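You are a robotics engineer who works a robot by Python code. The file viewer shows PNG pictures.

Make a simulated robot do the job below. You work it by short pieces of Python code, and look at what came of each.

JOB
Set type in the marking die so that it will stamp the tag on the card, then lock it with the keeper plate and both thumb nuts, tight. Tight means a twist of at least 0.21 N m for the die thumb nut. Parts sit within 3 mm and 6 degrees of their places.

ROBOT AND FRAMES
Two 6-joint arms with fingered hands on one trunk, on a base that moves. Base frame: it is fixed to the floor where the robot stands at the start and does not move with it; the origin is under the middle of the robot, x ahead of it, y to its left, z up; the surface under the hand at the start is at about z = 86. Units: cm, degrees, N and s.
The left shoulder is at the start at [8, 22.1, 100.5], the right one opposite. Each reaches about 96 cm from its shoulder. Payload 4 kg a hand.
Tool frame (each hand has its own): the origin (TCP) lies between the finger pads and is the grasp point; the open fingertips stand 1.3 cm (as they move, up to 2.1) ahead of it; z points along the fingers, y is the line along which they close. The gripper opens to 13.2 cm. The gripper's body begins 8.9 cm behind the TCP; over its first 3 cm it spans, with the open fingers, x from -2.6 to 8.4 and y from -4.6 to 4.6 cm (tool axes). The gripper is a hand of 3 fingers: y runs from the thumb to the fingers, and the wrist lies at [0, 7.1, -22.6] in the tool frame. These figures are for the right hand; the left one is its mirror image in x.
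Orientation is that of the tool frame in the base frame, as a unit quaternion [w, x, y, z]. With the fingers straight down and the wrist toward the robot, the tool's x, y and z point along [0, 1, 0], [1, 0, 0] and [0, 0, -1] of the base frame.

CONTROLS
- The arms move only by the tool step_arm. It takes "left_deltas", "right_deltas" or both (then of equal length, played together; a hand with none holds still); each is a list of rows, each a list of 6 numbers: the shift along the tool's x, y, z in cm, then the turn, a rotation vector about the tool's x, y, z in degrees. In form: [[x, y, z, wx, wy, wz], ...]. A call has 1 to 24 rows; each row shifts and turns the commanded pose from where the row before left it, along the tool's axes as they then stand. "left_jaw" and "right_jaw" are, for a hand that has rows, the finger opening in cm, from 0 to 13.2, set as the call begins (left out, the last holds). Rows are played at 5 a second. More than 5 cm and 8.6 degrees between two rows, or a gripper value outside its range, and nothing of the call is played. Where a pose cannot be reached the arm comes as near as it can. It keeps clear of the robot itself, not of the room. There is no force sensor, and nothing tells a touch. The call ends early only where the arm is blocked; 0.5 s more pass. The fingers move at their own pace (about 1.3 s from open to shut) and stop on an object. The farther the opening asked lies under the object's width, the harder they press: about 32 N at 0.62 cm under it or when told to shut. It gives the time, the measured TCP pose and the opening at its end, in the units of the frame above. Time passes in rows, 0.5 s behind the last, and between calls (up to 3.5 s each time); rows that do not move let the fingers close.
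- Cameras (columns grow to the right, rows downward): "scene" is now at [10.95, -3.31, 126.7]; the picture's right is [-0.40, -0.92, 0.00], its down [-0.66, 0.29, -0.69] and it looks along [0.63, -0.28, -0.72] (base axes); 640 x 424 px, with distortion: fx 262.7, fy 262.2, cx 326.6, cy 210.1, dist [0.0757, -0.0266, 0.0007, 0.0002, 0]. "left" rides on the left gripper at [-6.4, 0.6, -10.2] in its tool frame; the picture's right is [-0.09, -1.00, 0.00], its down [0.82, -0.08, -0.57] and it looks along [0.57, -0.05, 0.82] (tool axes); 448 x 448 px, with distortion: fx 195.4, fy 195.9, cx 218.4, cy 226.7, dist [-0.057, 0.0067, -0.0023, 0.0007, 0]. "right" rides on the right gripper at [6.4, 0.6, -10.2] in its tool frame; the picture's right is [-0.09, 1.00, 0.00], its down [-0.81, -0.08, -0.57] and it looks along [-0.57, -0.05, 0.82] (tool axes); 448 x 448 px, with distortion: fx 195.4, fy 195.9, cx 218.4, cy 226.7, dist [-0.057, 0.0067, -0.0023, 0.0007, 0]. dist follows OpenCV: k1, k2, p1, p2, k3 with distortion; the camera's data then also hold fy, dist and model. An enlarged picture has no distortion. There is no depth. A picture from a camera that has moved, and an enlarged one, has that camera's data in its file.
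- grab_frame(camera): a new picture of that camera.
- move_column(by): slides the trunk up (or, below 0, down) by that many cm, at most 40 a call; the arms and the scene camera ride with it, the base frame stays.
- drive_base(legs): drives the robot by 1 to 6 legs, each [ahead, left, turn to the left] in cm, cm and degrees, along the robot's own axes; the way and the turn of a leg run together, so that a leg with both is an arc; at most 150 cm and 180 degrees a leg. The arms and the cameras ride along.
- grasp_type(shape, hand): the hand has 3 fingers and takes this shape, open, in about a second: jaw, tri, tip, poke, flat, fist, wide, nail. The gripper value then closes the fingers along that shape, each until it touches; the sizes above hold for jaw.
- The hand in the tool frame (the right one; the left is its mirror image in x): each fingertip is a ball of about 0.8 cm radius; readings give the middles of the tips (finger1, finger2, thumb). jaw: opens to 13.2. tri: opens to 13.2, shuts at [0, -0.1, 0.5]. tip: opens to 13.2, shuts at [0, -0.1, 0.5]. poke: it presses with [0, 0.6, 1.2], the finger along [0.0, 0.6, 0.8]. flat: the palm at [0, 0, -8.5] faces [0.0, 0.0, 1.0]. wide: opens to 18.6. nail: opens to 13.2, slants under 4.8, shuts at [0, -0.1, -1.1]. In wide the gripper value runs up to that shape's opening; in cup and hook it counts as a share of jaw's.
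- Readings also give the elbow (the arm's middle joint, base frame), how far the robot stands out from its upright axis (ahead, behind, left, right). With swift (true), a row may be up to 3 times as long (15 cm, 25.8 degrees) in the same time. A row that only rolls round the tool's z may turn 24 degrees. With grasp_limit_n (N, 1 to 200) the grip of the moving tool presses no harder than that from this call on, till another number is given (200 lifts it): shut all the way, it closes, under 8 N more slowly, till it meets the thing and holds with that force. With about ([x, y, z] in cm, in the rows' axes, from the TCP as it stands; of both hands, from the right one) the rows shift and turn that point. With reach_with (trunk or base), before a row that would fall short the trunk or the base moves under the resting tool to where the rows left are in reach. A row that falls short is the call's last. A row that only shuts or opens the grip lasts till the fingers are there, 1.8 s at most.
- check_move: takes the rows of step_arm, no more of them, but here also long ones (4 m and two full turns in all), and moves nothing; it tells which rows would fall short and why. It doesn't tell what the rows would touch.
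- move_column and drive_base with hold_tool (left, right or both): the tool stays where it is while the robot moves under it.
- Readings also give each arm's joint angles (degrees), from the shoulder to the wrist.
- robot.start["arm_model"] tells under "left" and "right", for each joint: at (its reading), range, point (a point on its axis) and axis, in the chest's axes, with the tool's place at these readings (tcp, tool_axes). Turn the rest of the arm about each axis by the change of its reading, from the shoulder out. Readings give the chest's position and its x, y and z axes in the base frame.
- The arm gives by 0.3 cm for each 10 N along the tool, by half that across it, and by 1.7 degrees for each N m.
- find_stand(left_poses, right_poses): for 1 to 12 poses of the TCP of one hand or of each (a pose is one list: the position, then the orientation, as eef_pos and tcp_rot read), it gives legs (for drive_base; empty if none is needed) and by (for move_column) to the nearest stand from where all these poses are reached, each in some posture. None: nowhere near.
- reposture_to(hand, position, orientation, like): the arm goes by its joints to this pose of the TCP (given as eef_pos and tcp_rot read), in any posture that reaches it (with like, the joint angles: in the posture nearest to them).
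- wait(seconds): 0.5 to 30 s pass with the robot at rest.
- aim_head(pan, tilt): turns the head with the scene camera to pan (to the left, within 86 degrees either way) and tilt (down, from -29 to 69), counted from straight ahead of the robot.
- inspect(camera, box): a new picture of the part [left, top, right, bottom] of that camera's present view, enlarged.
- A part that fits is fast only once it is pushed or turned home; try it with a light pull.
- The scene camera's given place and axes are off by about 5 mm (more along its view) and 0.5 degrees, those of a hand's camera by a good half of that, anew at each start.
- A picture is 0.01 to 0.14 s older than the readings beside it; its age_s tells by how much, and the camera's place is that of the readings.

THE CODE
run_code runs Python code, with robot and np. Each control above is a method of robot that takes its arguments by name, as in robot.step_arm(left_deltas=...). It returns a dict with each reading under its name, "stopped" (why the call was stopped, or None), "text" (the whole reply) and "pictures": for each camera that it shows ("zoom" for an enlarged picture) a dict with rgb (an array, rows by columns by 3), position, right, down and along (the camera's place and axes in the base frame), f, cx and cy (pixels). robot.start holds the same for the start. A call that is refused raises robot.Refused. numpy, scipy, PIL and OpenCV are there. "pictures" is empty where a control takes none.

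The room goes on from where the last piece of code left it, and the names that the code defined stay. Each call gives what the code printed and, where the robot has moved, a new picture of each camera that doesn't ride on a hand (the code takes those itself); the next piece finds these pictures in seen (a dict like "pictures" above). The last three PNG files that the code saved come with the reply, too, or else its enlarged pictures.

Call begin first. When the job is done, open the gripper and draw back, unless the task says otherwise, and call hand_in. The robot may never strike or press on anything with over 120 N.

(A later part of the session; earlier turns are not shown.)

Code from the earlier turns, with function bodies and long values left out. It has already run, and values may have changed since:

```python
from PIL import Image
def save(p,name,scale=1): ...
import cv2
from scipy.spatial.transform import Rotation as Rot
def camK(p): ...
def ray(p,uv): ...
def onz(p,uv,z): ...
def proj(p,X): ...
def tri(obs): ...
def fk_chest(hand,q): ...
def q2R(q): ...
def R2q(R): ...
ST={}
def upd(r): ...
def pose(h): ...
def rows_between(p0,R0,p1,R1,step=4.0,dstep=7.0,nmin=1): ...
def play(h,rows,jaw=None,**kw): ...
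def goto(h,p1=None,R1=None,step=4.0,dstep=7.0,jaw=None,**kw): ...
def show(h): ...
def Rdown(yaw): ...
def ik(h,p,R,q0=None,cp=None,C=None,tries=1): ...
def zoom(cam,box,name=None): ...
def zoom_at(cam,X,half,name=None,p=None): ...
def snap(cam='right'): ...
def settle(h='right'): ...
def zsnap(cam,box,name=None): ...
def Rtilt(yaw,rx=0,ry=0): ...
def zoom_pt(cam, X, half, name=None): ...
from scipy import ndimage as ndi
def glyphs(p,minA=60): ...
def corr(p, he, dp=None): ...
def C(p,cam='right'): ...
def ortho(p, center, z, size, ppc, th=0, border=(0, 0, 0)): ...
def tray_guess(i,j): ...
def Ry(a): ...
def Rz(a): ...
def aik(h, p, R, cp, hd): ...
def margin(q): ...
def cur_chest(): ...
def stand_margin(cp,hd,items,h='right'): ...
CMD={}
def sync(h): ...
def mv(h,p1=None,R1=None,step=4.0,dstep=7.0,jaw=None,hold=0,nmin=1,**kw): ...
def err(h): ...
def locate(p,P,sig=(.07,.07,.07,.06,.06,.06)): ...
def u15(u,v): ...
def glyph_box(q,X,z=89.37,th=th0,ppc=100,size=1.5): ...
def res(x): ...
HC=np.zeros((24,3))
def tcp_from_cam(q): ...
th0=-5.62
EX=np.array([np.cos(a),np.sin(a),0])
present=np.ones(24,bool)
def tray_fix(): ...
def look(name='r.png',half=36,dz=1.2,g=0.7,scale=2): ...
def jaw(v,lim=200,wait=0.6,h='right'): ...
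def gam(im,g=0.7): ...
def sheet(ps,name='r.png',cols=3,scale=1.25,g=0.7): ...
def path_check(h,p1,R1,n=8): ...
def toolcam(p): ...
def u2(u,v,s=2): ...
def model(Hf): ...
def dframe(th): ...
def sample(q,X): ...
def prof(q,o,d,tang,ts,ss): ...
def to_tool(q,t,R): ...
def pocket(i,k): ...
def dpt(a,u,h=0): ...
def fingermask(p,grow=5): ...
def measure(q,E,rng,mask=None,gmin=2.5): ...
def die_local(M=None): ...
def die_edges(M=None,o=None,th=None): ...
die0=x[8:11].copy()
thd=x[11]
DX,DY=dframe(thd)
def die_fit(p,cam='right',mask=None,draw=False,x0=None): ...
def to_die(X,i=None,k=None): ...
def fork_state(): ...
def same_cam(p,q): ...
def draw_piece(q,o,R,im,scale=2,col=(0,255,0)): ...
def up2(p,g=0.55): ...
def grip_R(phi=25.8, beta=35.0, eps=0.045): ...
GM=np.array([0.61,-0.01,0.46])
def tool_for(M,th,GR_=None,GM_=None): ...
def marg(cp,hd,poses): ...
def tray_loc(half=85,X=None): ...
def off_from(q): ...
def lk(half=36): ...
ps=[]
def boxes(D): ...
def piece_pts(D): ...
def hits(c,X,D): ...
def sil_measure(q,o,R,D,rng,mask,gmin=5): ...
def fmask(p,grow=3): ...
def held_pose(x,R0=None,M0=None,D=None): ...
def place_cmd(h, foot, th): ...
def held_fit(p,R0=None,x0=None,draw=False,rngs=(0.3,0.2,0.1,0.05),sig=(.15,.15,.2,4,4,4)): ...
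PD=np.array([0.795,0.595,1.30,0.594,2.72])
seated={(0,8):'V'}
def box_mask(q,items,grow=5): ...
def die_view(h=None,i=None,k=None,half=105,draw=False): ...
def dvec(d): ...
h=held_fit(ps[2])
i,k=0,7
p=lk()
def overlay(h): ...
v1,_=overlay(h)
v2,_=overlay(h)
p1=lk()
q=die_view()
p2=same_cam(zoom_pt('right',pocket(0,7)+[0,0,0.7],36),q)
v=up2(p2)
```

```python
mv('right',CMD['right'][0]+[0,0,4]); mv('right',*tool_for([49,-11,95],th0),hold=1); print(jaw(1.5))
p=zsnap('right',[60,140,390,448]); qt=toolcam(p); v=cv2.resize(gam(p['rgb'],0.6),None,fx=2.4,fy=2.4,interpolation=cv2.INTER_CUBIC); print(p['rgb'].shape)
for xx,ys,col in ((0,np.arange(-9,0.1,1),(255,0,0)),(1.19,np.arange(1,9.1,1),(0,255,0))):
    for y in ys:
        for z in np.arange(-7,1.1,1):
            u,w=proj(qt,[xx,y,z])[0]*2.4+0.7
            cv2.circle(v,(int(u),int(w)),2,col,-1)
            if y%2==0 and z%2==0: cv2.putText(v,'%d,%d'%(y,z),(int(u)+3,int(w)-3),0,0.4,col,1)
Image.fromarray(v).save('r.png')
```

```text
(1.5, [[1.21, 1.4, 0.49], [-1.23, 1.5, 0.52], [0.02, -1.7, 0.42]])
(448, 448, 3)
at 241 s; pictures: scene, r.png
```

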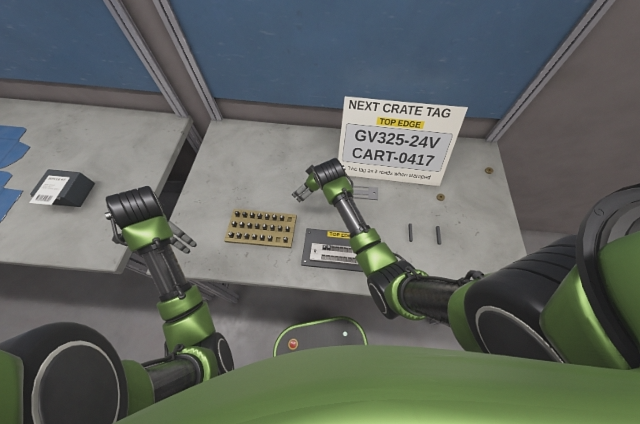

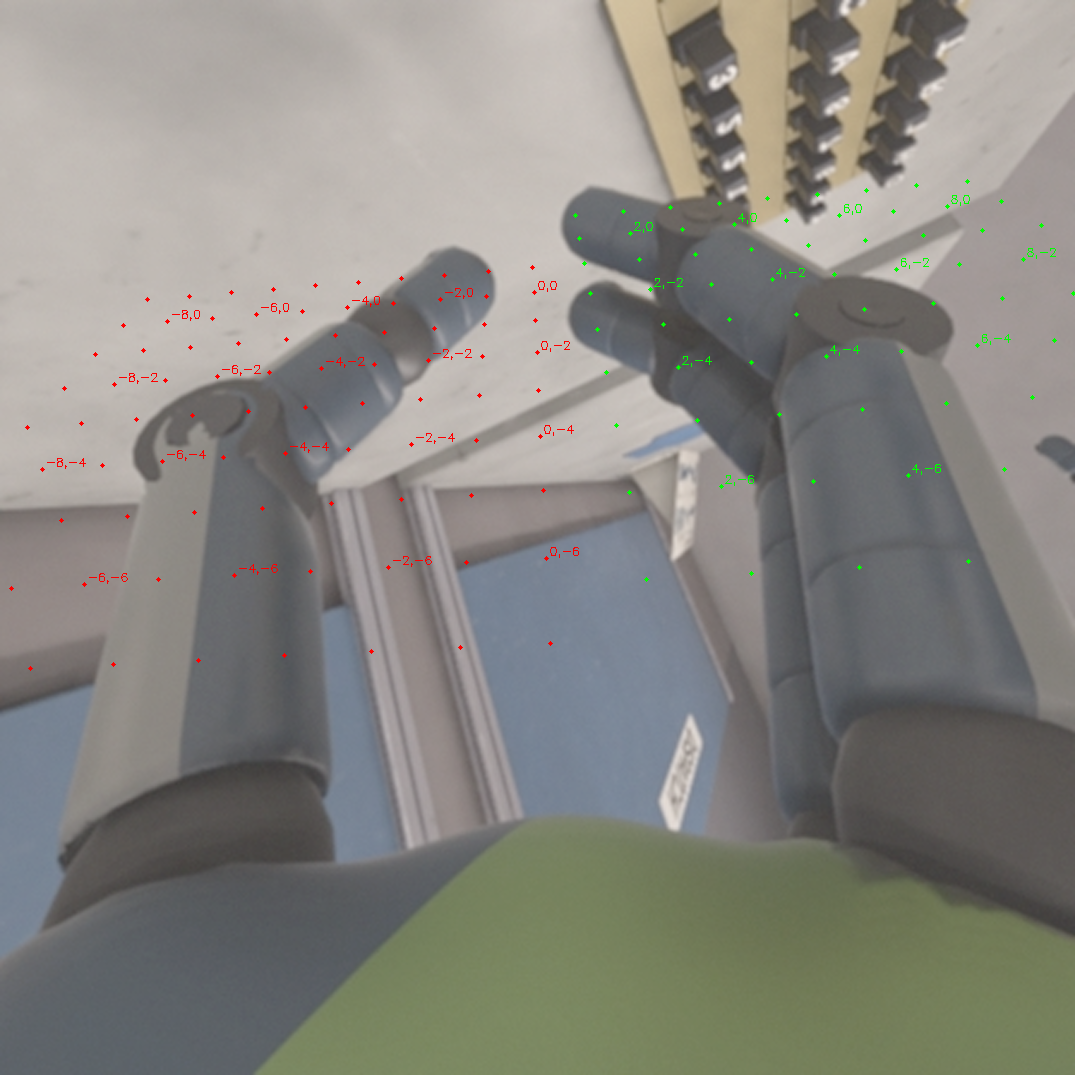

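```python
VIEW=np.array([48.5,-11,93.3]); ZP=88.98; LOG=[]
def hand_off():
    t,R=pose('right'); t0,R0=CMD['right']; return (t+R@GM)-(t0+R0@GM)
def grab():
    jaw(1.1,wait=0); jaw(0.75,lim=10,wait=0.5)
def pick(j):
    Mt=np.r_[HC[j,:2],ZP]-EX*0.06
    t,R=CMD['right']; M=t+R@GM
    if M[2]<95: mv('right',t+[0,0,95-M[2]])
    mv('right',*tool_for(np.r_[Mt[:2],95],th0),jaw=1.55,grasp_limit_n=200)
    mv('right',*tool_for(Mt+[0,0,1.5],th0),step=1.2,hold=3)
    q,nn=tray_loc(); e,er=off_from(q); e=(2*e+hand_off())/3
    if np.abs(e).max()>0.6: raise RuntimeError('large offset %s'%e)
    mv('right',*tool_for(Mt-e,th0),step=0.5,hold=2); pa=lk()
    grab(); pb=lk()
    mv('right',CMD['right'][0]+[0,0,1.2],step=0.4); mv('right',CMD['right'][0]+[0,0,4.5],step=1.2)
    present[j]=False; print('pick',j,'glyphs',nn,'off',e,ST['right_fingertips'])
    return [up2(pa),up2(pb)]
def inspect_held(R0=None):
    mv('right',*tool_for(VIEW+[0,0,1.2],th0),step=3,hold=3)
    h=held_fit(lk(),R0=R0,draw=True); print('held',h['x'],h['n'],round(h['rms'],2))
    h['ok']=h['n'][0]>=28 and h['rms']<0.6 and np.abs(h['x'][:3]).max()<0.45 and np.abs(h['x'][3:]).max()<9
    return h
def insert(h,i,k,ch,depth=None):
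    depth=depth or (1.0 if i==0 else 0.78)
    assert h['ok']
    mv('right',*place_cmd(h,pocket(i,k)+[0,0,3.2],thd),step=3)
    mv('right',*place_cmd(h,pocket(i,k)+[0,0,0.9],thd),step=0.7,hold=2)
    for tz in (0.45,0.15):
        q=die_view(h,i,k)
        if q['n'][0]<40 or np.abs(q['d'][:2]).max()>0.6: raise RuntimeError('die fit %s %s'%(q['n'],q['d']))
        mv('right',CMD['right'][0]-dvec(q['d']-[0,0,tz]),step=0.3,hold=2)
    for it in range(3):
        q=die_view(h,i,k); print('  above',q['d'],q['n'])
        if np.abs(q['d'][:2]).max()<0.09: break
        mv('right',CMD['right'][0]-dvec(q['d']*[1.2,1.2,0]),hold=2)
    v0,p0=overlay(h); hh=held_fit(p0,x0=h['x'],rngs=(0.07,0.05),sig=(.03,.03,.03,.7,.7,.7))
    mv('right',CMD['right'][0]-dvec(q['d']*[.6,.6,1]+[0,0,0.35]),step=0.2,hold=2)
    q=die_view(h,i,k); d1=q['d']
    mv('right',CMD['right'][0]-dvec(d1*[.6,.6,1]+[0,0,depth]),step=0.2,hold=2)
    q=die_view(h,i,k); v1,p1=overlay(h); sh=head_shift(p0,p1,h)
    print('  in',d1,q['d'],'head shift px',sh)
    return [v0,v1],(np.abs(sh).max()<9 and q['d'][2]<-depth+0.25)
def head_shift(p0,p1,h):
    # movement of the glyph between two in-hand pictures, in pixels of the enlarged picture
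    X=h['o']+h['R']@[0,0,2.78]; a=proj(toolcam(p0),X)[0]; b=proj(toolcam(p1),X)[0]
    A=cv2.getRectSubPix(p0['rgb'][...,2].astype(np.float32),(84,64),tuple((a-[0,8]).tolist()))
    B=cv2.getRectSubPix(p1['rgb'][...,2].astype(np.float32),(164,144),tuple((b-[0,8]).tolist()))
    m=cv2.matchTemplate(B,A,cv2.TM_CCOEFF_NORMED); y,x=np.unravel_index(m.argmax(),m.shape)
    return np.array([x-40,y-40])
def release(i,k,ch):
    jaw(1.3,wait=0.5)
    mv('right',CMD['right'][0]+[0,0,2.4],step=0.6,hold=2); seated[(i,k)]=ch
    q=die_view(); p2=same_cam(zoom_pt('right',pocket(i,k)+[0,0,0.7],36),q); v=up2(p2)
    draw_piece(p2,pocket(i,k)-[0,0,0.05],Rz(np.radians(thd)),v)
    return [v]
def set_piece(j,i,k,ch):
    vs=[]
    try:
        vs+=pick(j); h=inspect_held(); vs.append(h['viz']); globals()['H']=h
        v,ok=insert(h,i,k,ch); vs+=v
        if ok: vs+=release(i,k,ch)
        else: print('NOT RELEASED')
    finally:
        if vs: sheet(vs,cols=3,scale=0.6,g=1)
    return ok
set_piece(5,0,6,'2')
```

```text
pick 5 glyphs 7 off [-0.125 -0.043  0.239] [[1.18, 1.15, 0.62], [-1.27, 1.09, 0.48], [-0.03, -1.32, 0.4]]
held [ 0.061  0.115 -0.178 -1.783 -0.483 -1.239] (46, 46) 0.18
  above [-0.021 -0.019  0.125] (190, 213)
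  in [-0.067  0.069 -0.391] [-0.016 -0.053 -0.968] head shift px [ 0 -1]
at 263 s; pictures: scene, r.png
```

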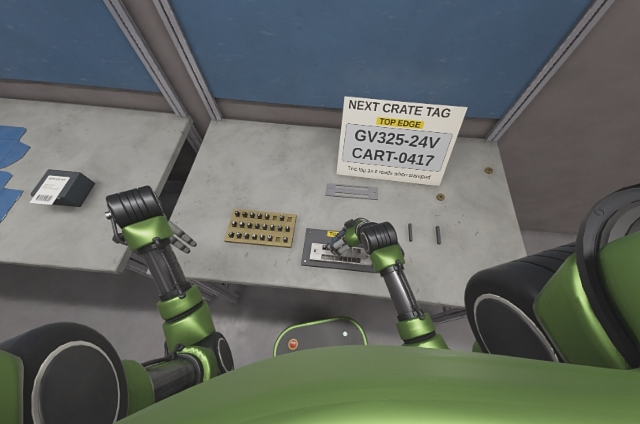

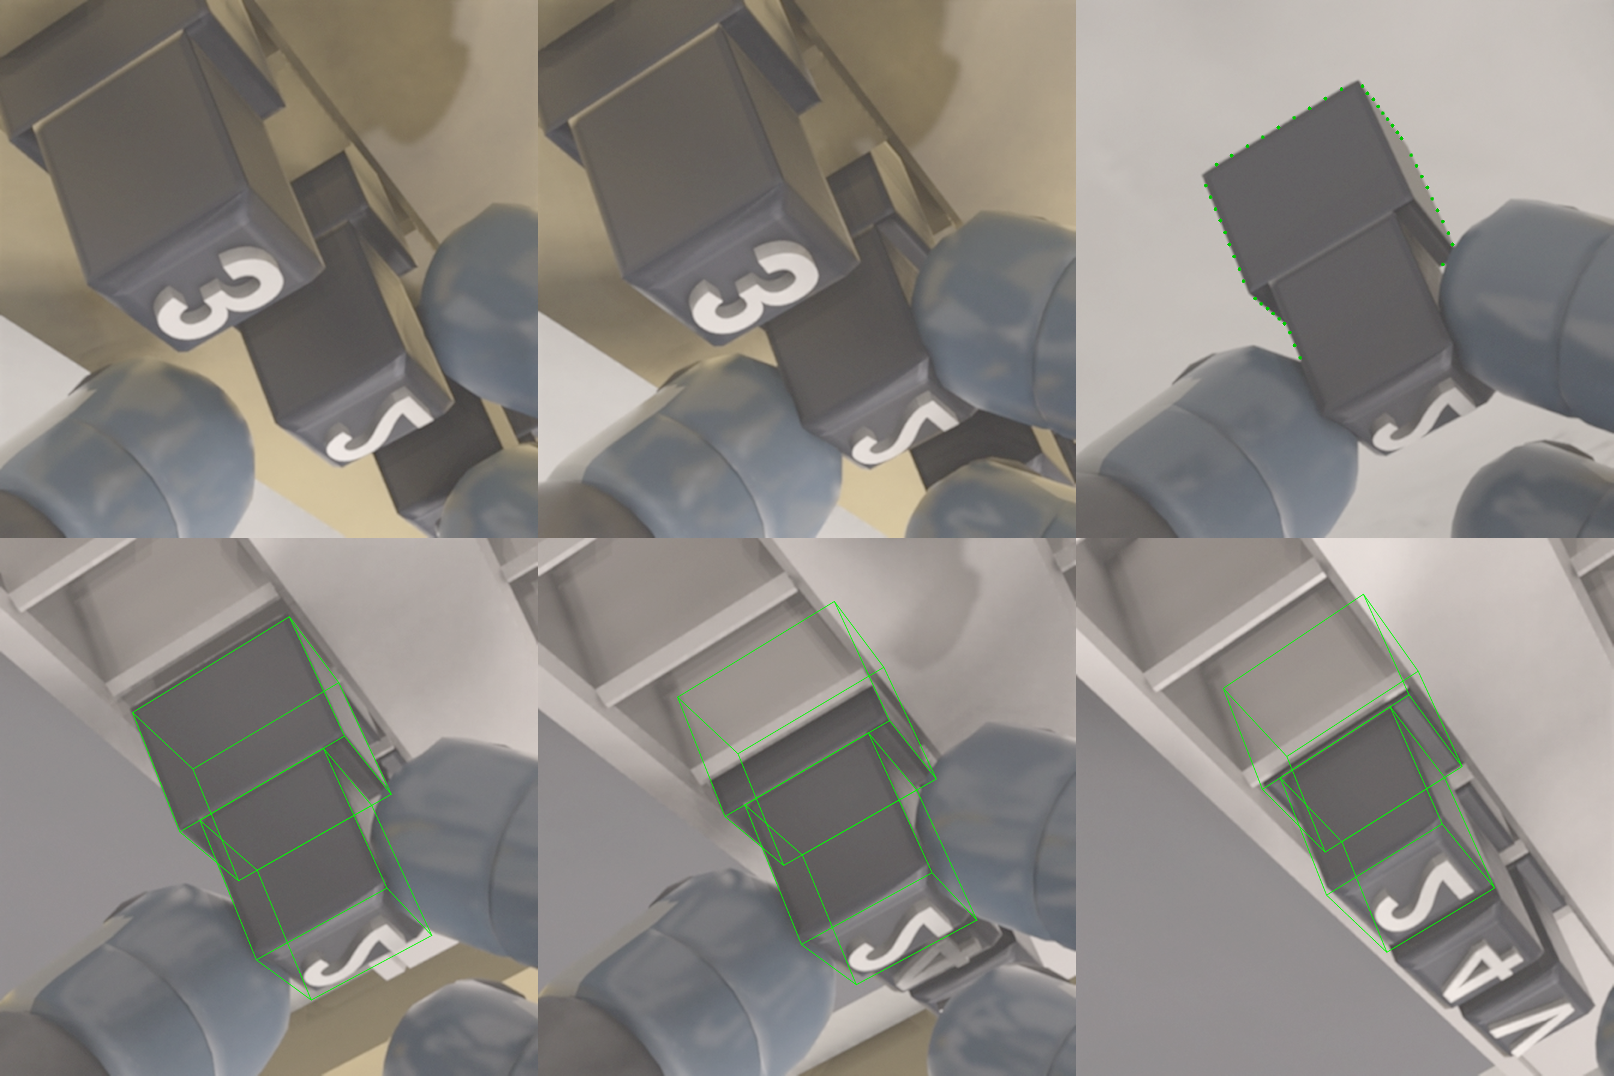

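```python
ZP=88.94
set_piece(1,0,5,'-')
```

```text
pick 1 glyphs 5 off [-0.012 -0.101  0.296] [[1.19, 1.22, 0.58], [-1.25, 0.81, 0.5], [0.02, -1.08, 0.33]]
held [-0.04   0.037 -0.096 -0.746  0.405 -0.502] (44, 45) 0.32
  above [ 0.039 -0.036  0.123] (186, 216)
  in [-0.118 -0.043 -0.361] [-0.054 -0.034 -0.919] head shift px [-1 -3]
at 287 s; pictures: scene, r.png
```

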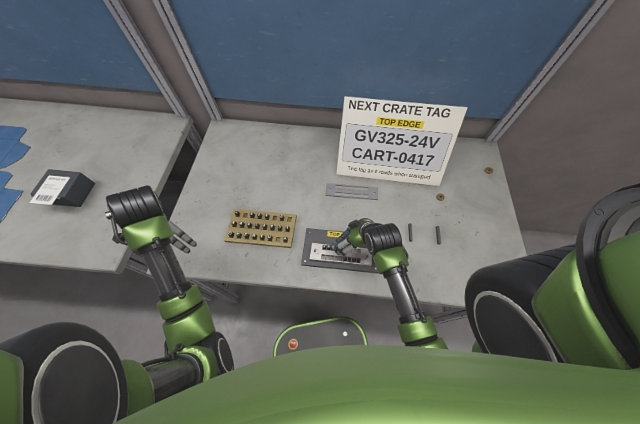

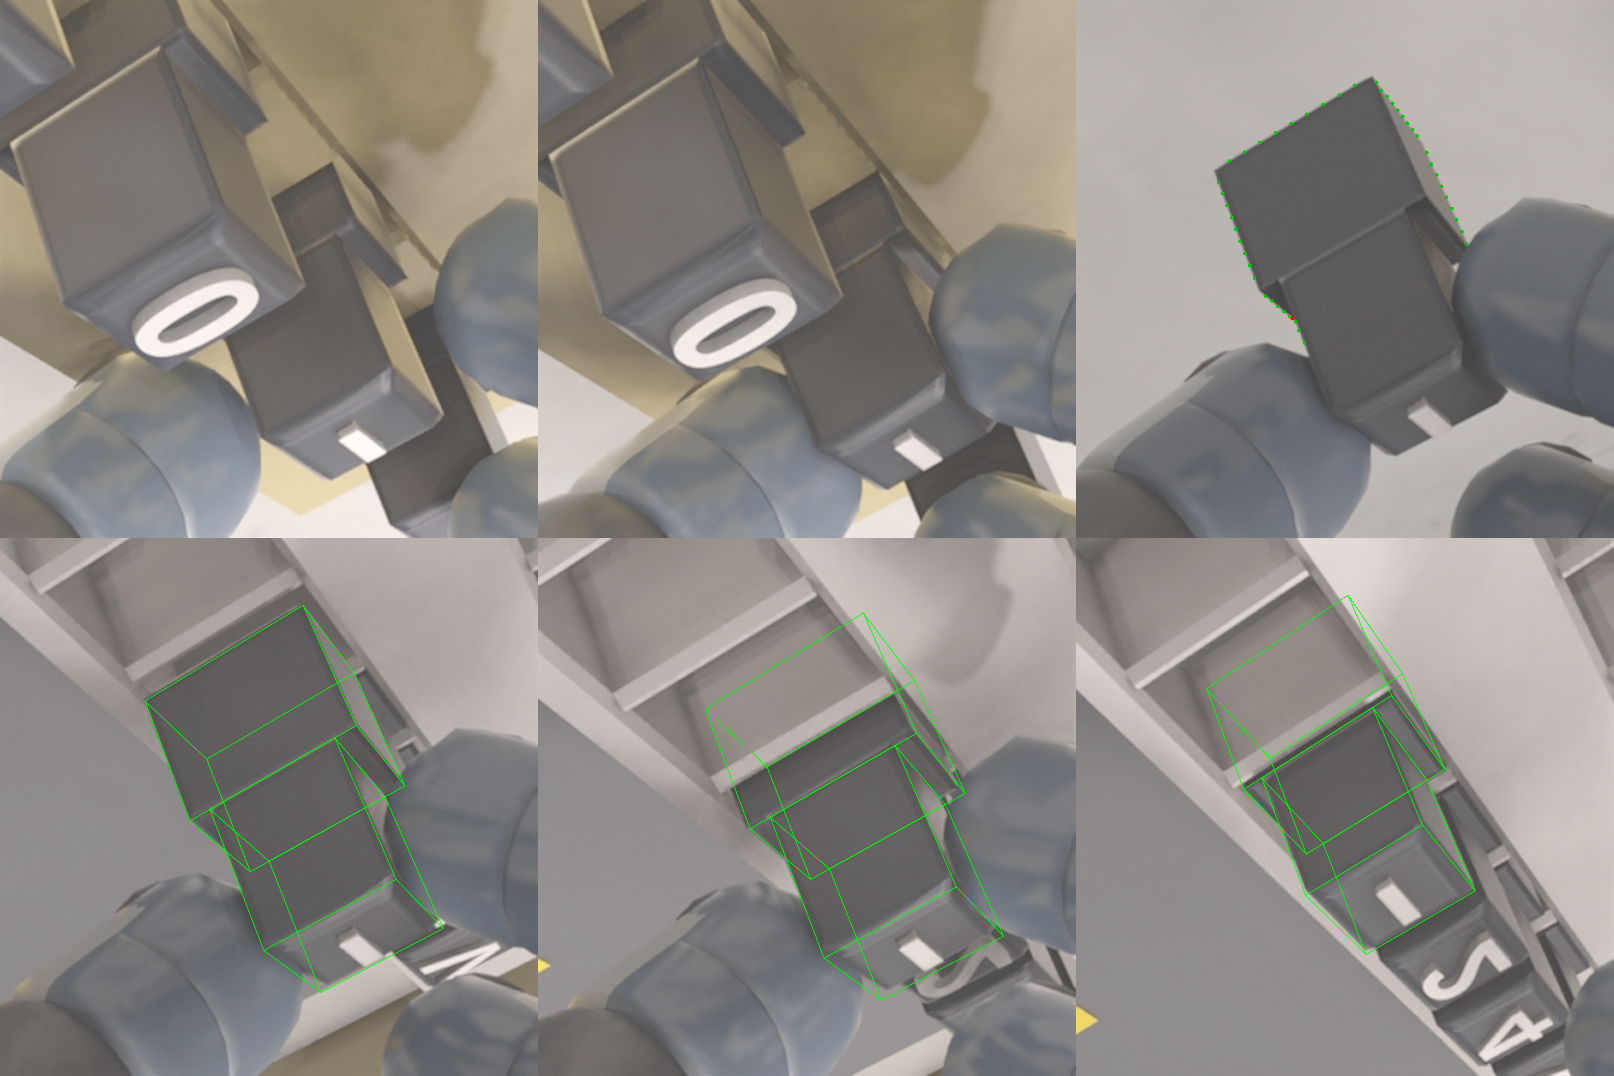

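```python
set_piece(9,0,4,'5')
```

```text
pick 9 glyphs 5 off [-0.106 -0.04   0.31 ] [[1.21, 1.22, 0.43], [-1.22, 0.42, 0.27], [0.05, -1.03, 0.15]]
held [-0.107  0.057  0.029 -0.317 -2.325  3.152] (42, 42) 0.14
  above [-0.074  0.052  0.126] (177, 201)
  in [ 0.074 -0.046 -0.335] [-0.021  0.038 -0.942] head shift px [-2 -5]
at 311 s; pictures: scene, r.png
```

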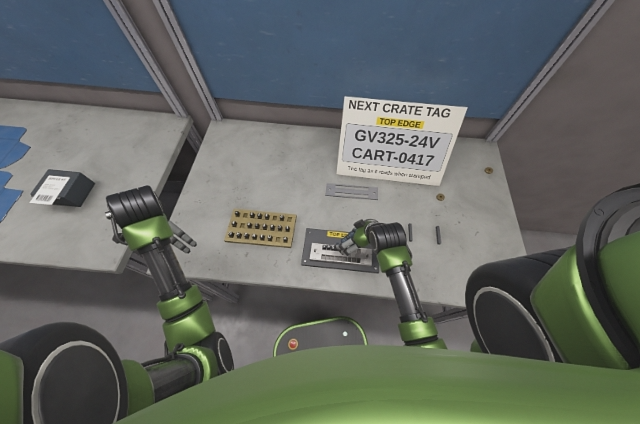

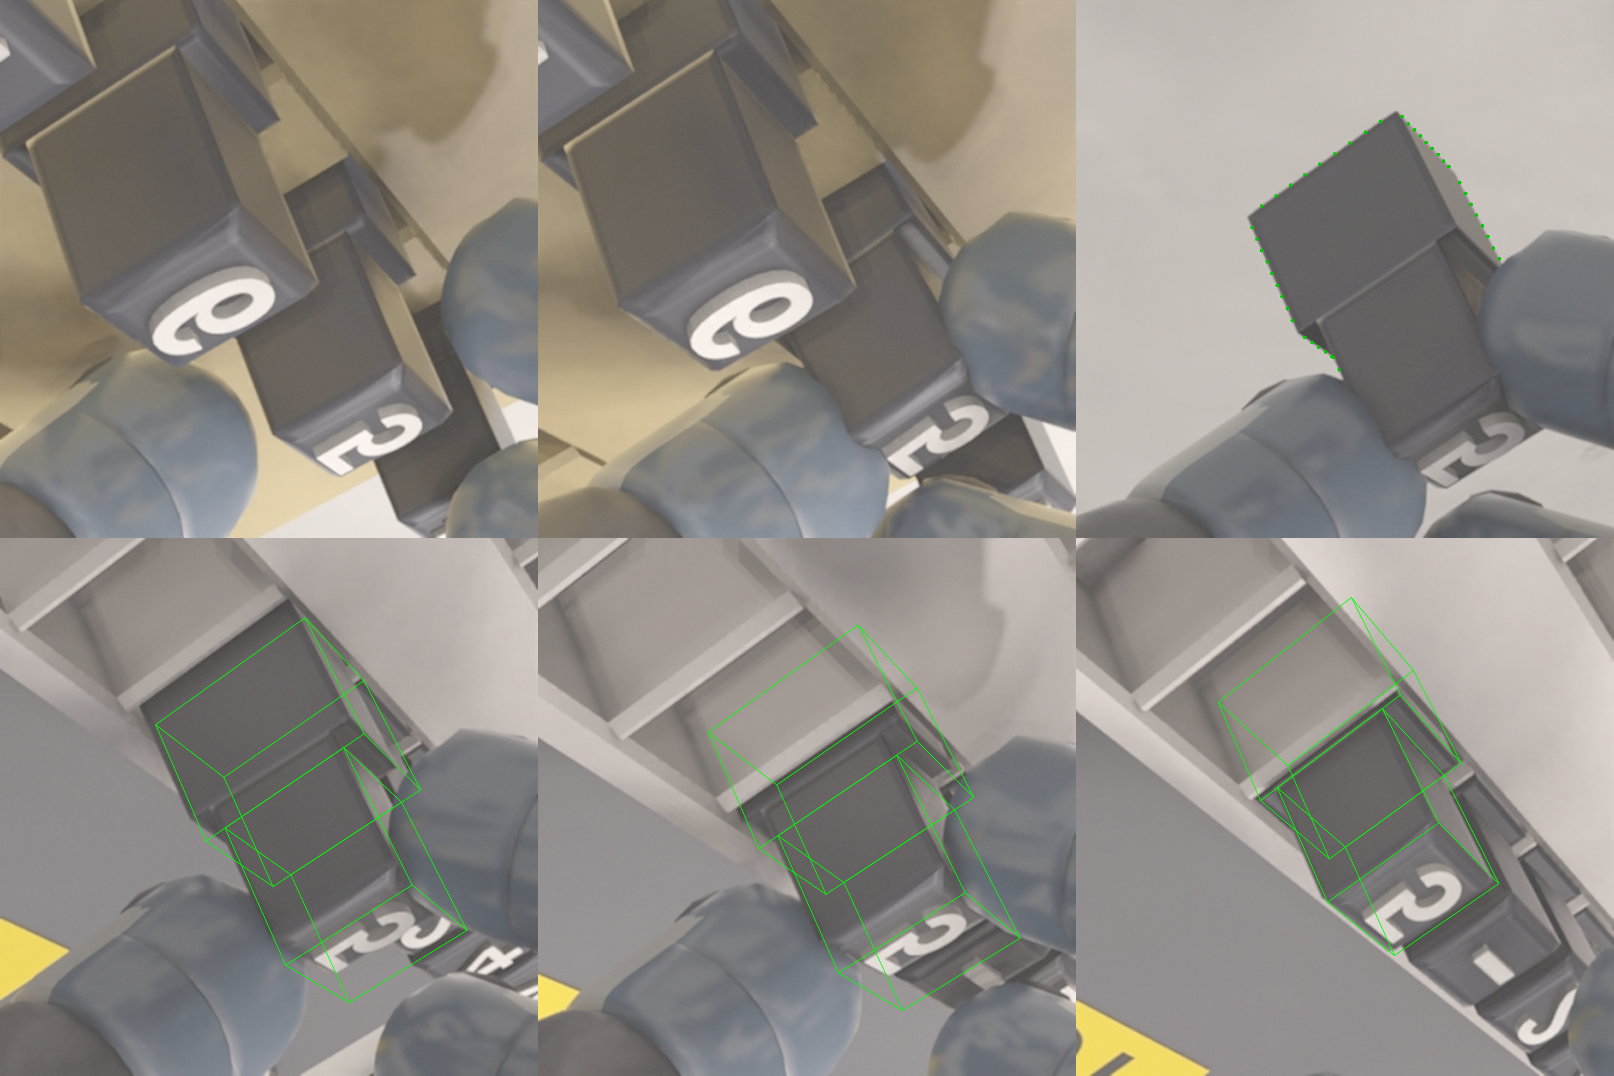

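```python
def inspect_held(R0=None):
    mv('right',*tool_for(VIEW+[0,0,1.2],th0),step=3,hold=3)
    prev=None
    for it in range(6):
        p=lk(); h=held_fit(p,R0=R0,draw=True); h['pic']=p
        print('held',h['x'],h['n'],round(h['rms'],2),np.array(ST['right_fingertips'])[:,1])
        if prev is not None and np.abs(h['o']-prev['o']).max()<0.035: break
        prev=h; mv('right',CMD['right'][0]+[0,0,1]); mv('right',CMD['right'][0]-[0,0,1],hold=6)
    h['ok']=h['n'][0]>=28 and h['rms']<0.6 and np.abs(h['x'][:3]).max()<0.45 and np.abs(h['x'][3:]).max()<9
    return h
def insert(h,i,k,ch,depth=None):
    depth=depth or (1.0 if i==0 else 0.78)
    for attempt in range(3):
        assert h['ok']
        mv('right',*place_cmd(h,pocket(i,k)+[0,0,3.2],thd),step=3)
        mv('right',*place_cmd(h,pocket(i,k)+[0,0,0.9],thd),step=0.7,hold=2)
        q=die_view(h,i,k)
        if q['n'][0]<40 or np.abs(q['d'][:2]).max()>0.6: raise RuntimeError('die fit %s %s'%(q['n'],q['d']))
        mv('right',CMD['right'][0]-dvec(q['d']-[0,0,0.45]),step=0.3,hold=2)
        sh=head_shift(h['pic'],lk(),h); print('  shift since view',sh)
        if np.abs(sh).max()<=3: break
        mv('right',CMD['right'][0]+[0,0,3.5],step=1); h=inspect_held(); globals()['H']=h
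    else: raise RuntimeError('piece keeps moving')
    q=die_view(h,i,k); mv('right',CMD['right'][0]-dvec(q['d']-[0,0,0.15]),step=0.3,hold=2)
    for it in range(3):
        q=die_view(h,i,k); print('  above',q['d'],q['n'])
        if np.abs(q['d'][:2]).max()<0.09: break
        mv('right',CMD['right'][0]-dvec(q['d']*[1.2,1.2,0]),hold=2)
    v0,p0=overlay(h)
    mv('right',CMD['right'][0]-dvec(q['d']*[.6,.6,1]+[0,0,0.35]),step=0.2,hold=2)
    q=die_view(h,i,k); d1=q['d']; v1,p1=overlay(h); sh=head_shift(p0,p1,h)
    if np.abs(sh).max()>9 or d1[2]>-0.15: print('  catches',d1,sh); return [v0,v1],False
    mv('right',CMD['right'][0]-dvec(d1*[.6,.6,1]+[0,0,depth]),step=0.2,hold=2)
    q=die_view(h,i,k); v1,p1=overlay(h); sh=head_shift(p0,p1,h)
    print('  in',d1,q['d'],'head shift px',sh)
    return [v0,v1],(np.abs(sh).max()<9 and q['d'][2]<-depth+0.25)
set_piece(4,0,3,'2')
```

```text
pick 4 glyphs 7 off [-0.054 -0.081  0.294] [[1.23, 1.24, 0.51], [-1.14, 0.66, 0.46], [-0.04, -1.13, 0.35]]
held [-0.004  0.054 -0.263 -4.075 -0.211 -1.639] (49, 50) 0.25 [ 1.24  1.01 -1.33]
held [ 0.001  0.065 -0.277 -4.198 -0.081 -1.619] (50, 51) 0.28 [ 1.24  1.01 -1.33]
  shift since view [-40  37]
Traceback (most recent call last):
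  File "code56", line 7, in held_fit
    x=least_squares(lambda x:np.r_[rr(x)/0.7,(x-xp)/np.array(sig)],x,loss='soft_l1' if rng>0.15 else 'cauchy').x
      ~~~~~~~~~~~~~^^^^^^^^^^^^^^^^^^^^^^^^^^^^^^^^^^^^^^^^^^^^^^^^^^^^^^^^^^^^^^^^^^^^^^^^^^^^^^^^^^^^^^^^^^^
  File "code56", line 7, in <lambda>
    x=least_squares(lambda x:np.r_[rr(x)/0.7,(x-xp)/np.array(sig)],x,loss='soft_l1' if rng>0.15 else 'cauchy').x
                                   ~~^^^
  File "code56", line 6, in rr
    def rr(x): o,R=held_pose(x,R0); return ((proj(q,P[I]@R.T+o)-U)*N).sum(1)
                                             ~~~~^^^^^^^^^^^^^^
  File "code3", line 22, in proj
    return cv2.projectPoints(X,np.zeros(3),np.zeros(3),K,d)[0].reshape(-1,2)
           ^^^^^^^^^^^^^^^^^^^^^^^^^^^^^^^^^^^^^^^^^^^^^^^^^^^^^^^^^^^
AttributeError: 'NoneType' object has no attribute 'reshape'
at 334 s; pictures: scene, r.png
```

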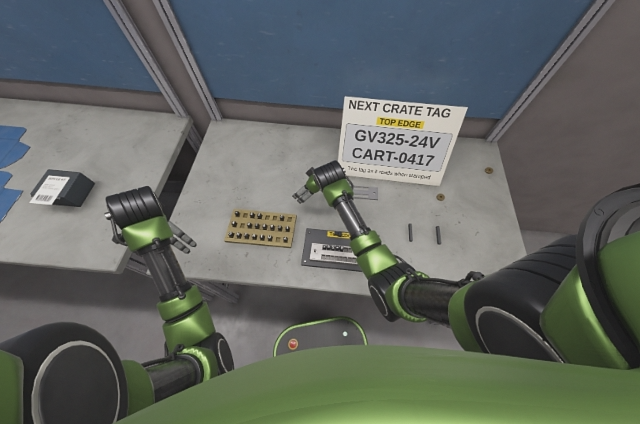

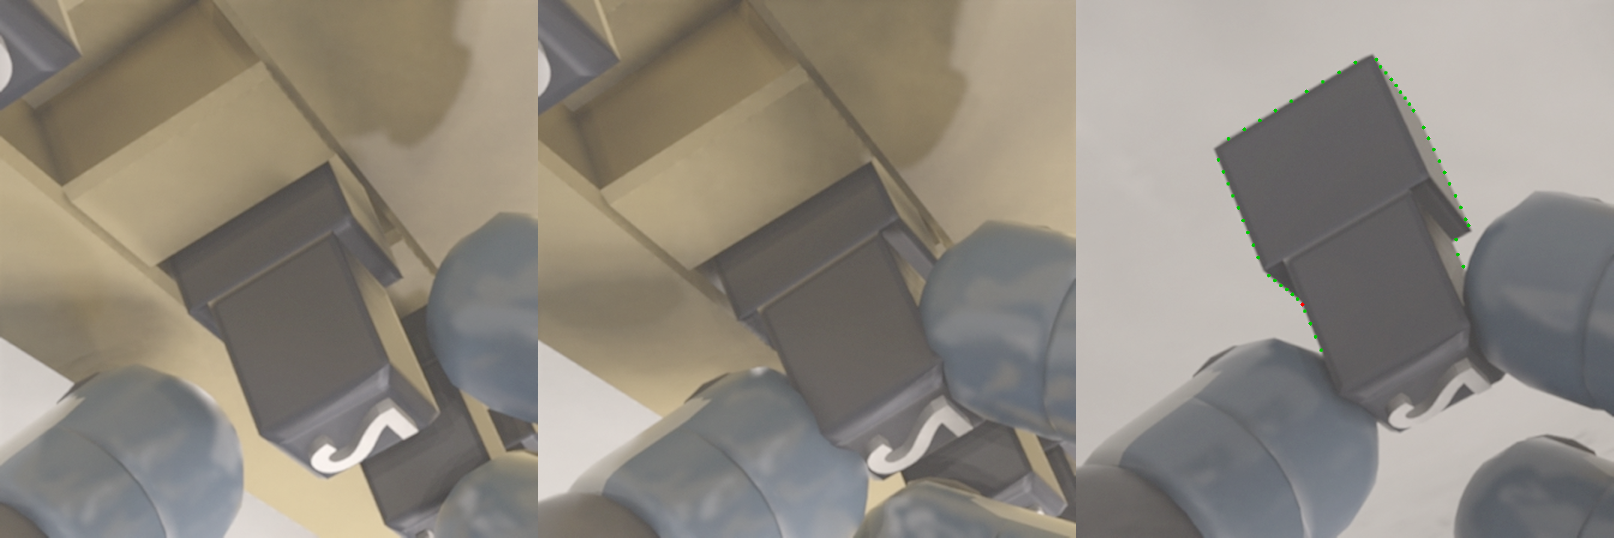

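```python
print(ST['right_finger_gap'],ST['right_fingertips'])
z1=zoom_at('scene',[34,-24,88],28,'z1.png')
mv('right',[38,-22,101],Rdown(160),jaw=8,grasp_limit_n=200,hold=2)
p1=zoom_pt('right',[35,-24,88],100); p2=zoom_pt('right',[36,-25,88],45)
sheet([p1,p2],cols=2,scale=1.9)
```

```text
0.72 [[1.19, 1.11, 0.51], [-1.2, 1.26, 0.46], [0.03, -1.39, 0.45]]
at 336 s; pictures: scene, z1.png, r.png
```

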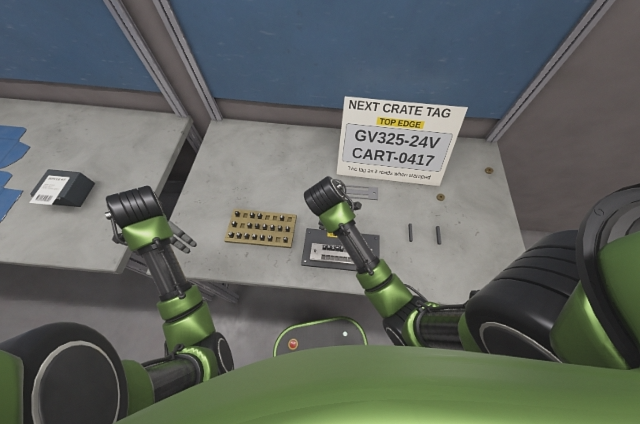

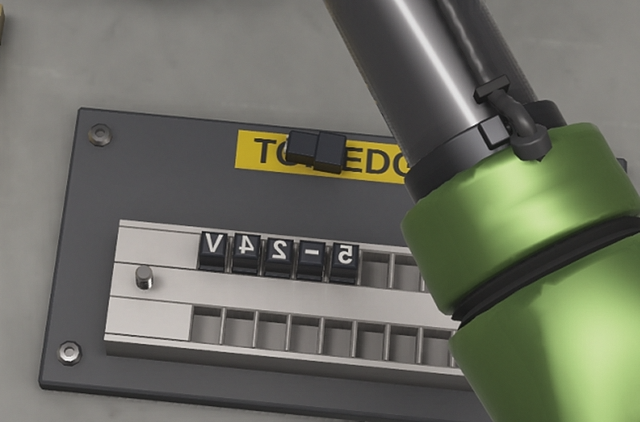

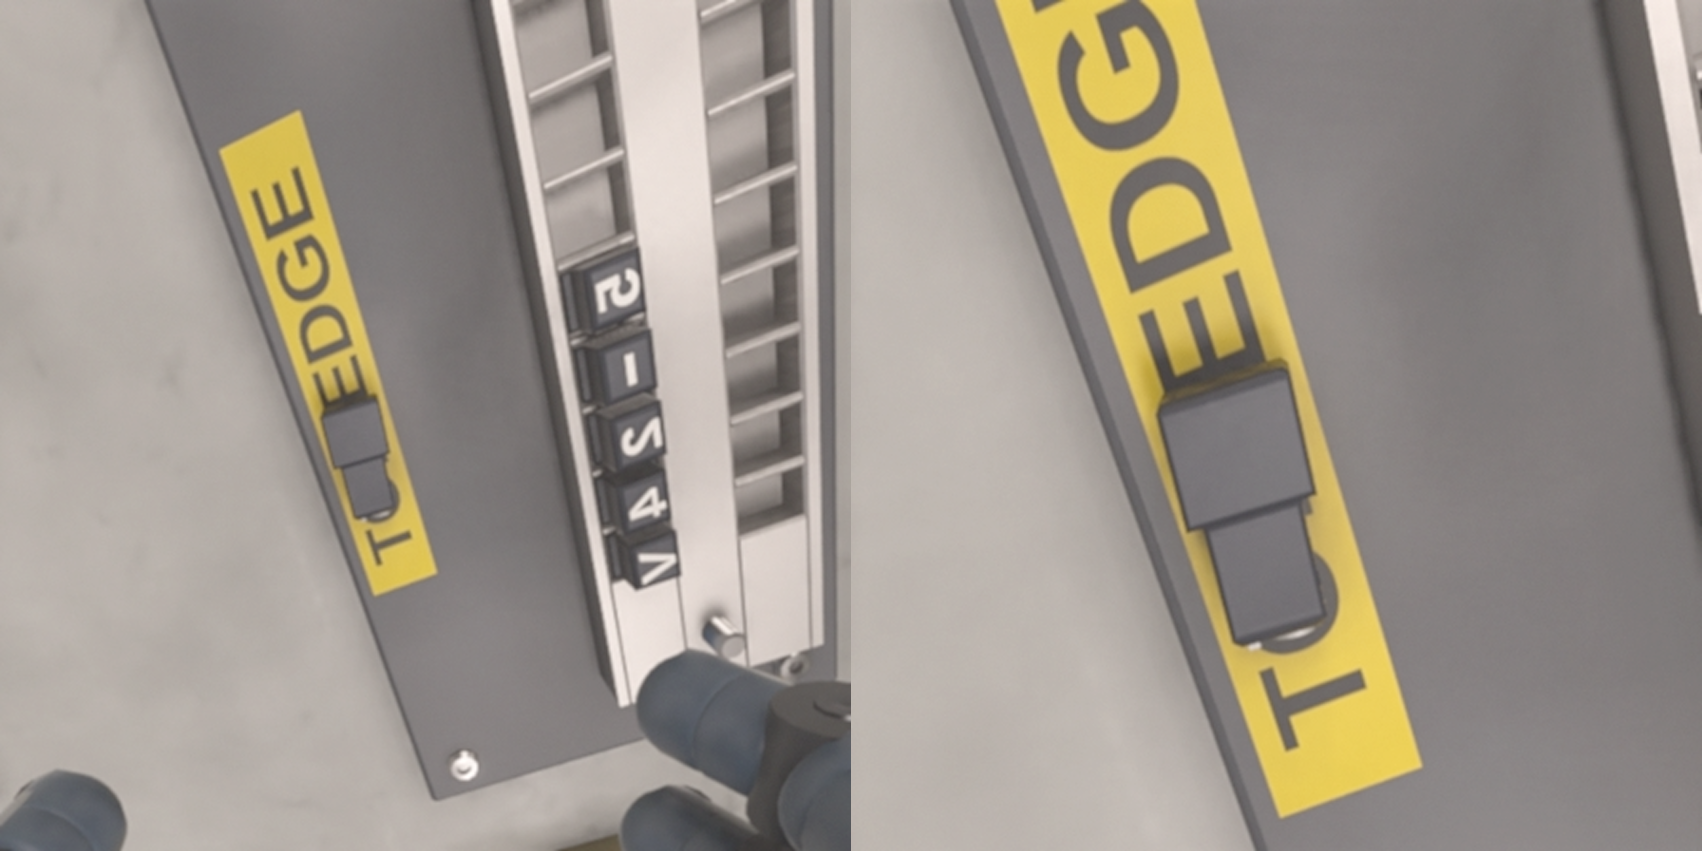

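```python
def cam_on_die(p):
    q0=C(p); RD=Rz(np.radians(thd)); return die_fit(p,mask=box_mask(q0,[(pocket(*s)-[0,0,1.35],RD,1.3) for s in seated],7))
qa=cam_on_die(p1); qa2=same_cam(p2,qa); print(qa['x'],qa['n'])
mv('right',[40,-28,100],Rdown(120),hold=3)
p3=zoom_pt('right',[34,-24,88],100); qb=cam_on_die(p3); qb2=same_cam(zoom_pt('right',[36,-24.5,88],45),qb); print(qb['x'],qb['n'])
c=onz(qa2,u2(1255-851,500,1.9),88.6)[0]
sheet([ortho(q_,c,88.6,(5,5),130,thd) for q_ in (qa2,qb2)],cols=2,scale=1); print(c)
```

```text
[-0.034  0.182 -0.009  0.035  0.     0.   ] (273, 284)
[ 0.022  0.001  0.028  0.002 -0.001  0.012] (235, 239)
[ 36.651 -24.936  88.6  ]
at 338 s; pictures: scene, r.png
```

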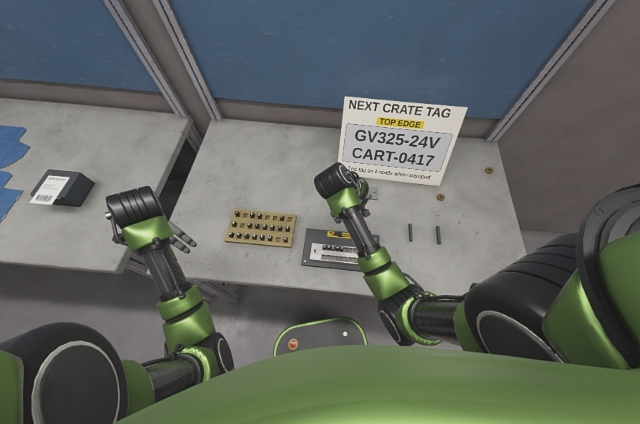

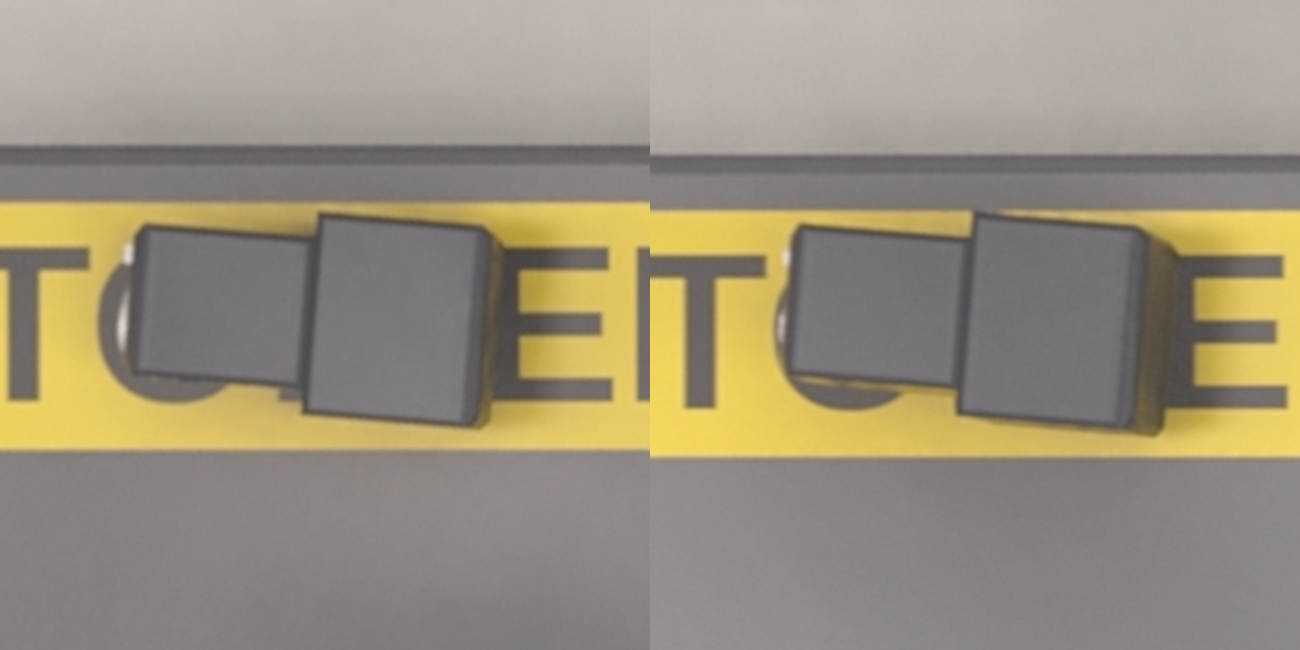

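```python
def hand_spheres(g):
    D=(g-1.5)/2; S_=[]
    ch=[[([0,-1.6-D,.42],.87),([0,-2.85-.8*D,-1.25],.85),([0,-4.9-.4*D,-3.7],1.25),([0,-3.3,-9],1.3)]]
    for x in (1.19,-1.19): ch.append([([x,1.45+D,.5],.8),([x,3.05+.8*D,-.85],.92),([x,4.7+.4*D,-3.7],1.2),([x,3.5,-9],1.3)])
    for n,c_ in zip(('thumb','f1','f2'),ch):
        for a in range(3):
            for t in np.linspace(0,1,6): S_.append((n+str(a),np.array(c_[a][0])*(1-t)+np.array(c_[a+1][0])*t,c_[a][1]*(1-t)+c_[a+1][1]*t))
    S_+=[('cam',np.array([6.4,.6,-11.]),2.6),('palm',np.array([0,0,-13.]),5.6),('wrist',np.array([0,7.1,-22.6]),7.)]
    return S_
def world_boxes():
    RD=Rz(np.radians(thd)); B=[('table',np.array([55,-20,76.15]),np.array([40,80,10.]),RD),('dieblock',die0-[0,0,1.1],np.array([2.95,10.55,1.1]),RD),('diebase',dpt(2.0,0,-2.8),np.array([7.3,12.8,.6]),RD)]
    for s_ in seated: B.append(('set%s'%(s_,),pocket(*s_)+[0,0,.72],np.array([.6,.6,.75]),RD))
    for u in (9.1,-9.1): B.append(('stud',dpt(0,u,.7),np.array([.4,.4,.7]),RD))
    for j in np.nonzero(present)[0]: B.append(('tray%d'%j,HC[j]-[0,0,1.],np.array([.6,.6,1.]),RD))
    B.append(('tray',np.r_[HC[:,:2].mean(0),86.85],np.array([6.2,12,.7]),RD))
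    return B
def clearance(t,R,g,skip=(),n=4,extra=()):
    out={}
    for nm,c_,r_ in hand_spheres(g):
        X=t+R@c_
        for bn,o,hs,Rb in list(world_boxes())+list(extra):
            if bn in skip: continue
            d=np.abs(Rb.T@(X-o))-hs; dist=np.linalg.norm(np.maximum(d,0))+min(d.max(),0)-r_
            out[(nm,bn)]=min(out.get((nm,bn),99),dist)
    return [(k[0],k[1],round(float(v),2)) for k,v in sorted(out.items(),key=lambda kv:kv[1])[:n]]
def grip_m(beta,phi=25.8,eps=0.045):
    # mirrored pinch (thumb and the finger away from the camera); beta>0 tilts the hand to the left
    G=grip_R(phi,beta,eps); G[:,1]=np.cross(G[:,2],G[:,0]); G[0,:]*=-1; G[:,1]*=-1; return G
GMm=GM*[-1,1,1]
thL=thd-4.6; aL,uL=dframe(thL)
sh_c=c+0.104*DY+0.096*DX; ML=sh_c+uL*0.82; ML[2]=87.4+0.97
for b in (40,45,50):
    t,R=tool_for(ML,thL,grip_m(b),GMm); print(b,aik('right',t,R,*cur_chest())[0].round(0),clearance(t,R,1.9))
SP=np.array([50,-14,86.15+2.17])
for b in (-35,-40):
    t,R=tool_for(SP,thL,grip_m(b),GMm); print(b,aik('right',t,R,*cur_chest())[0].round(0),clearance(t,R,1.0))
```

```text
40 [ -32.    9.    0.   74.  -38.  -79. -159.] [('thumb0', 'diebase', 0.18), ('f20', 'diebase', 0.33), ('f21', 'set(0, 7)', 0.98), ('f21', 'set(0, 6)', 1.04)]
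45 [ -34.   12.    0.   68.  -41.  -81. -158.] [('thumb0', 'diebase', 0.17), ('f20', 'diebase', 0.34), ('f21', 'set(0, 7)', 0.94), ('f22', 'set(0, 7)', 0.99)]
50 [ -35.   15.    0.   62.  -44.  -83. -157.] [('thumb0', 'diebase', 0.16), ('f20', 'diebase', 0.35), ('f21', 'set(0, 7)', 0.89), ('f22', 'set(0, 7)', 0.89)]
-35 [ -6.   8.   0.  70.  50. -29. 158.] [('f10', 'table', 0.12), ('f11', 'table', 0.74), ('thumb0', 'table', 1.3), ('f20', 'table', 1.38)]
-40 [ -4.   8.   0.  68.  64. -29. 147.] [('f10', 'table', -0.03), ('f11', 'table', 0.47), ('thumb0', 'table', 1.3), ('f20', 'table', 1.38)]
at 338 s; pictures: none, as the robot has not moved
```

```python
Gl=grip_m(50)
t,R=tool_for(ML+[0,0,6],thL,Gl,GMm); print(path_check('right',t,R).round(0))
mv('right',t,R,jaw=1.9,dstep=6)
mv('right',*tool_for(ML+[0,0,1.6],thL,Gl,GMm),step=1.2,hold=3); show('right')
p=zoom_pt('right',dpt(3,0),110); q=cam_on_die(p); t,R=tcp_from_cam(q); e=(t+R@GMm)-(CMD['right'][0]+CMD['right'][1]@GMm); print(q['n'],e,hand_off())
mv('right',*tool_for(ML-e,thL,Gl,GMm),step=0.4,hold=2)
def lkm(half=40):
    t,R=CMD['right']; return zoom_pt('right',t+R@GMm,half)
pa=lkm(); z1=zoom_at('scene',ML,18); sheet([p,pa],cols=2,scale=1.9)
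```

```text
[[ -18.    3.    0.  106.  -41. -103. -104.]
 [ -20.    5.    0.  102.  -42. -102. -112.]
 [ -22.    6.    0.   98.  -43. -100. -120.]
 [ -24.    8.    0.   94.  -43.  -99. -128.]
 [ -26.    9.    0.   90.  -44.  -97. -136.]
 [ -28.   10.    0.   87.  -44.  -96. -143.]
 [ -30.   11.    0.   83.  -44.  -94. -151.]
 [ -33.   12.    0.   79.  -44.  -92. -158.]
 [ -35.   13.    0.   75.  -44.  -91. -165.]]
right [ 37.22 -24.13  90.72] q [ -34.9   14.1    0.    67.   -43.8  -85.5 -159.8] gap 1.82 elbow [11.16, -31.47, 117.01]
(217, 223) [-0.009 -0.174  0.13 ] [ 0.043 -0.035  0.035]
at 346 s; pictures: scene, r.png
```

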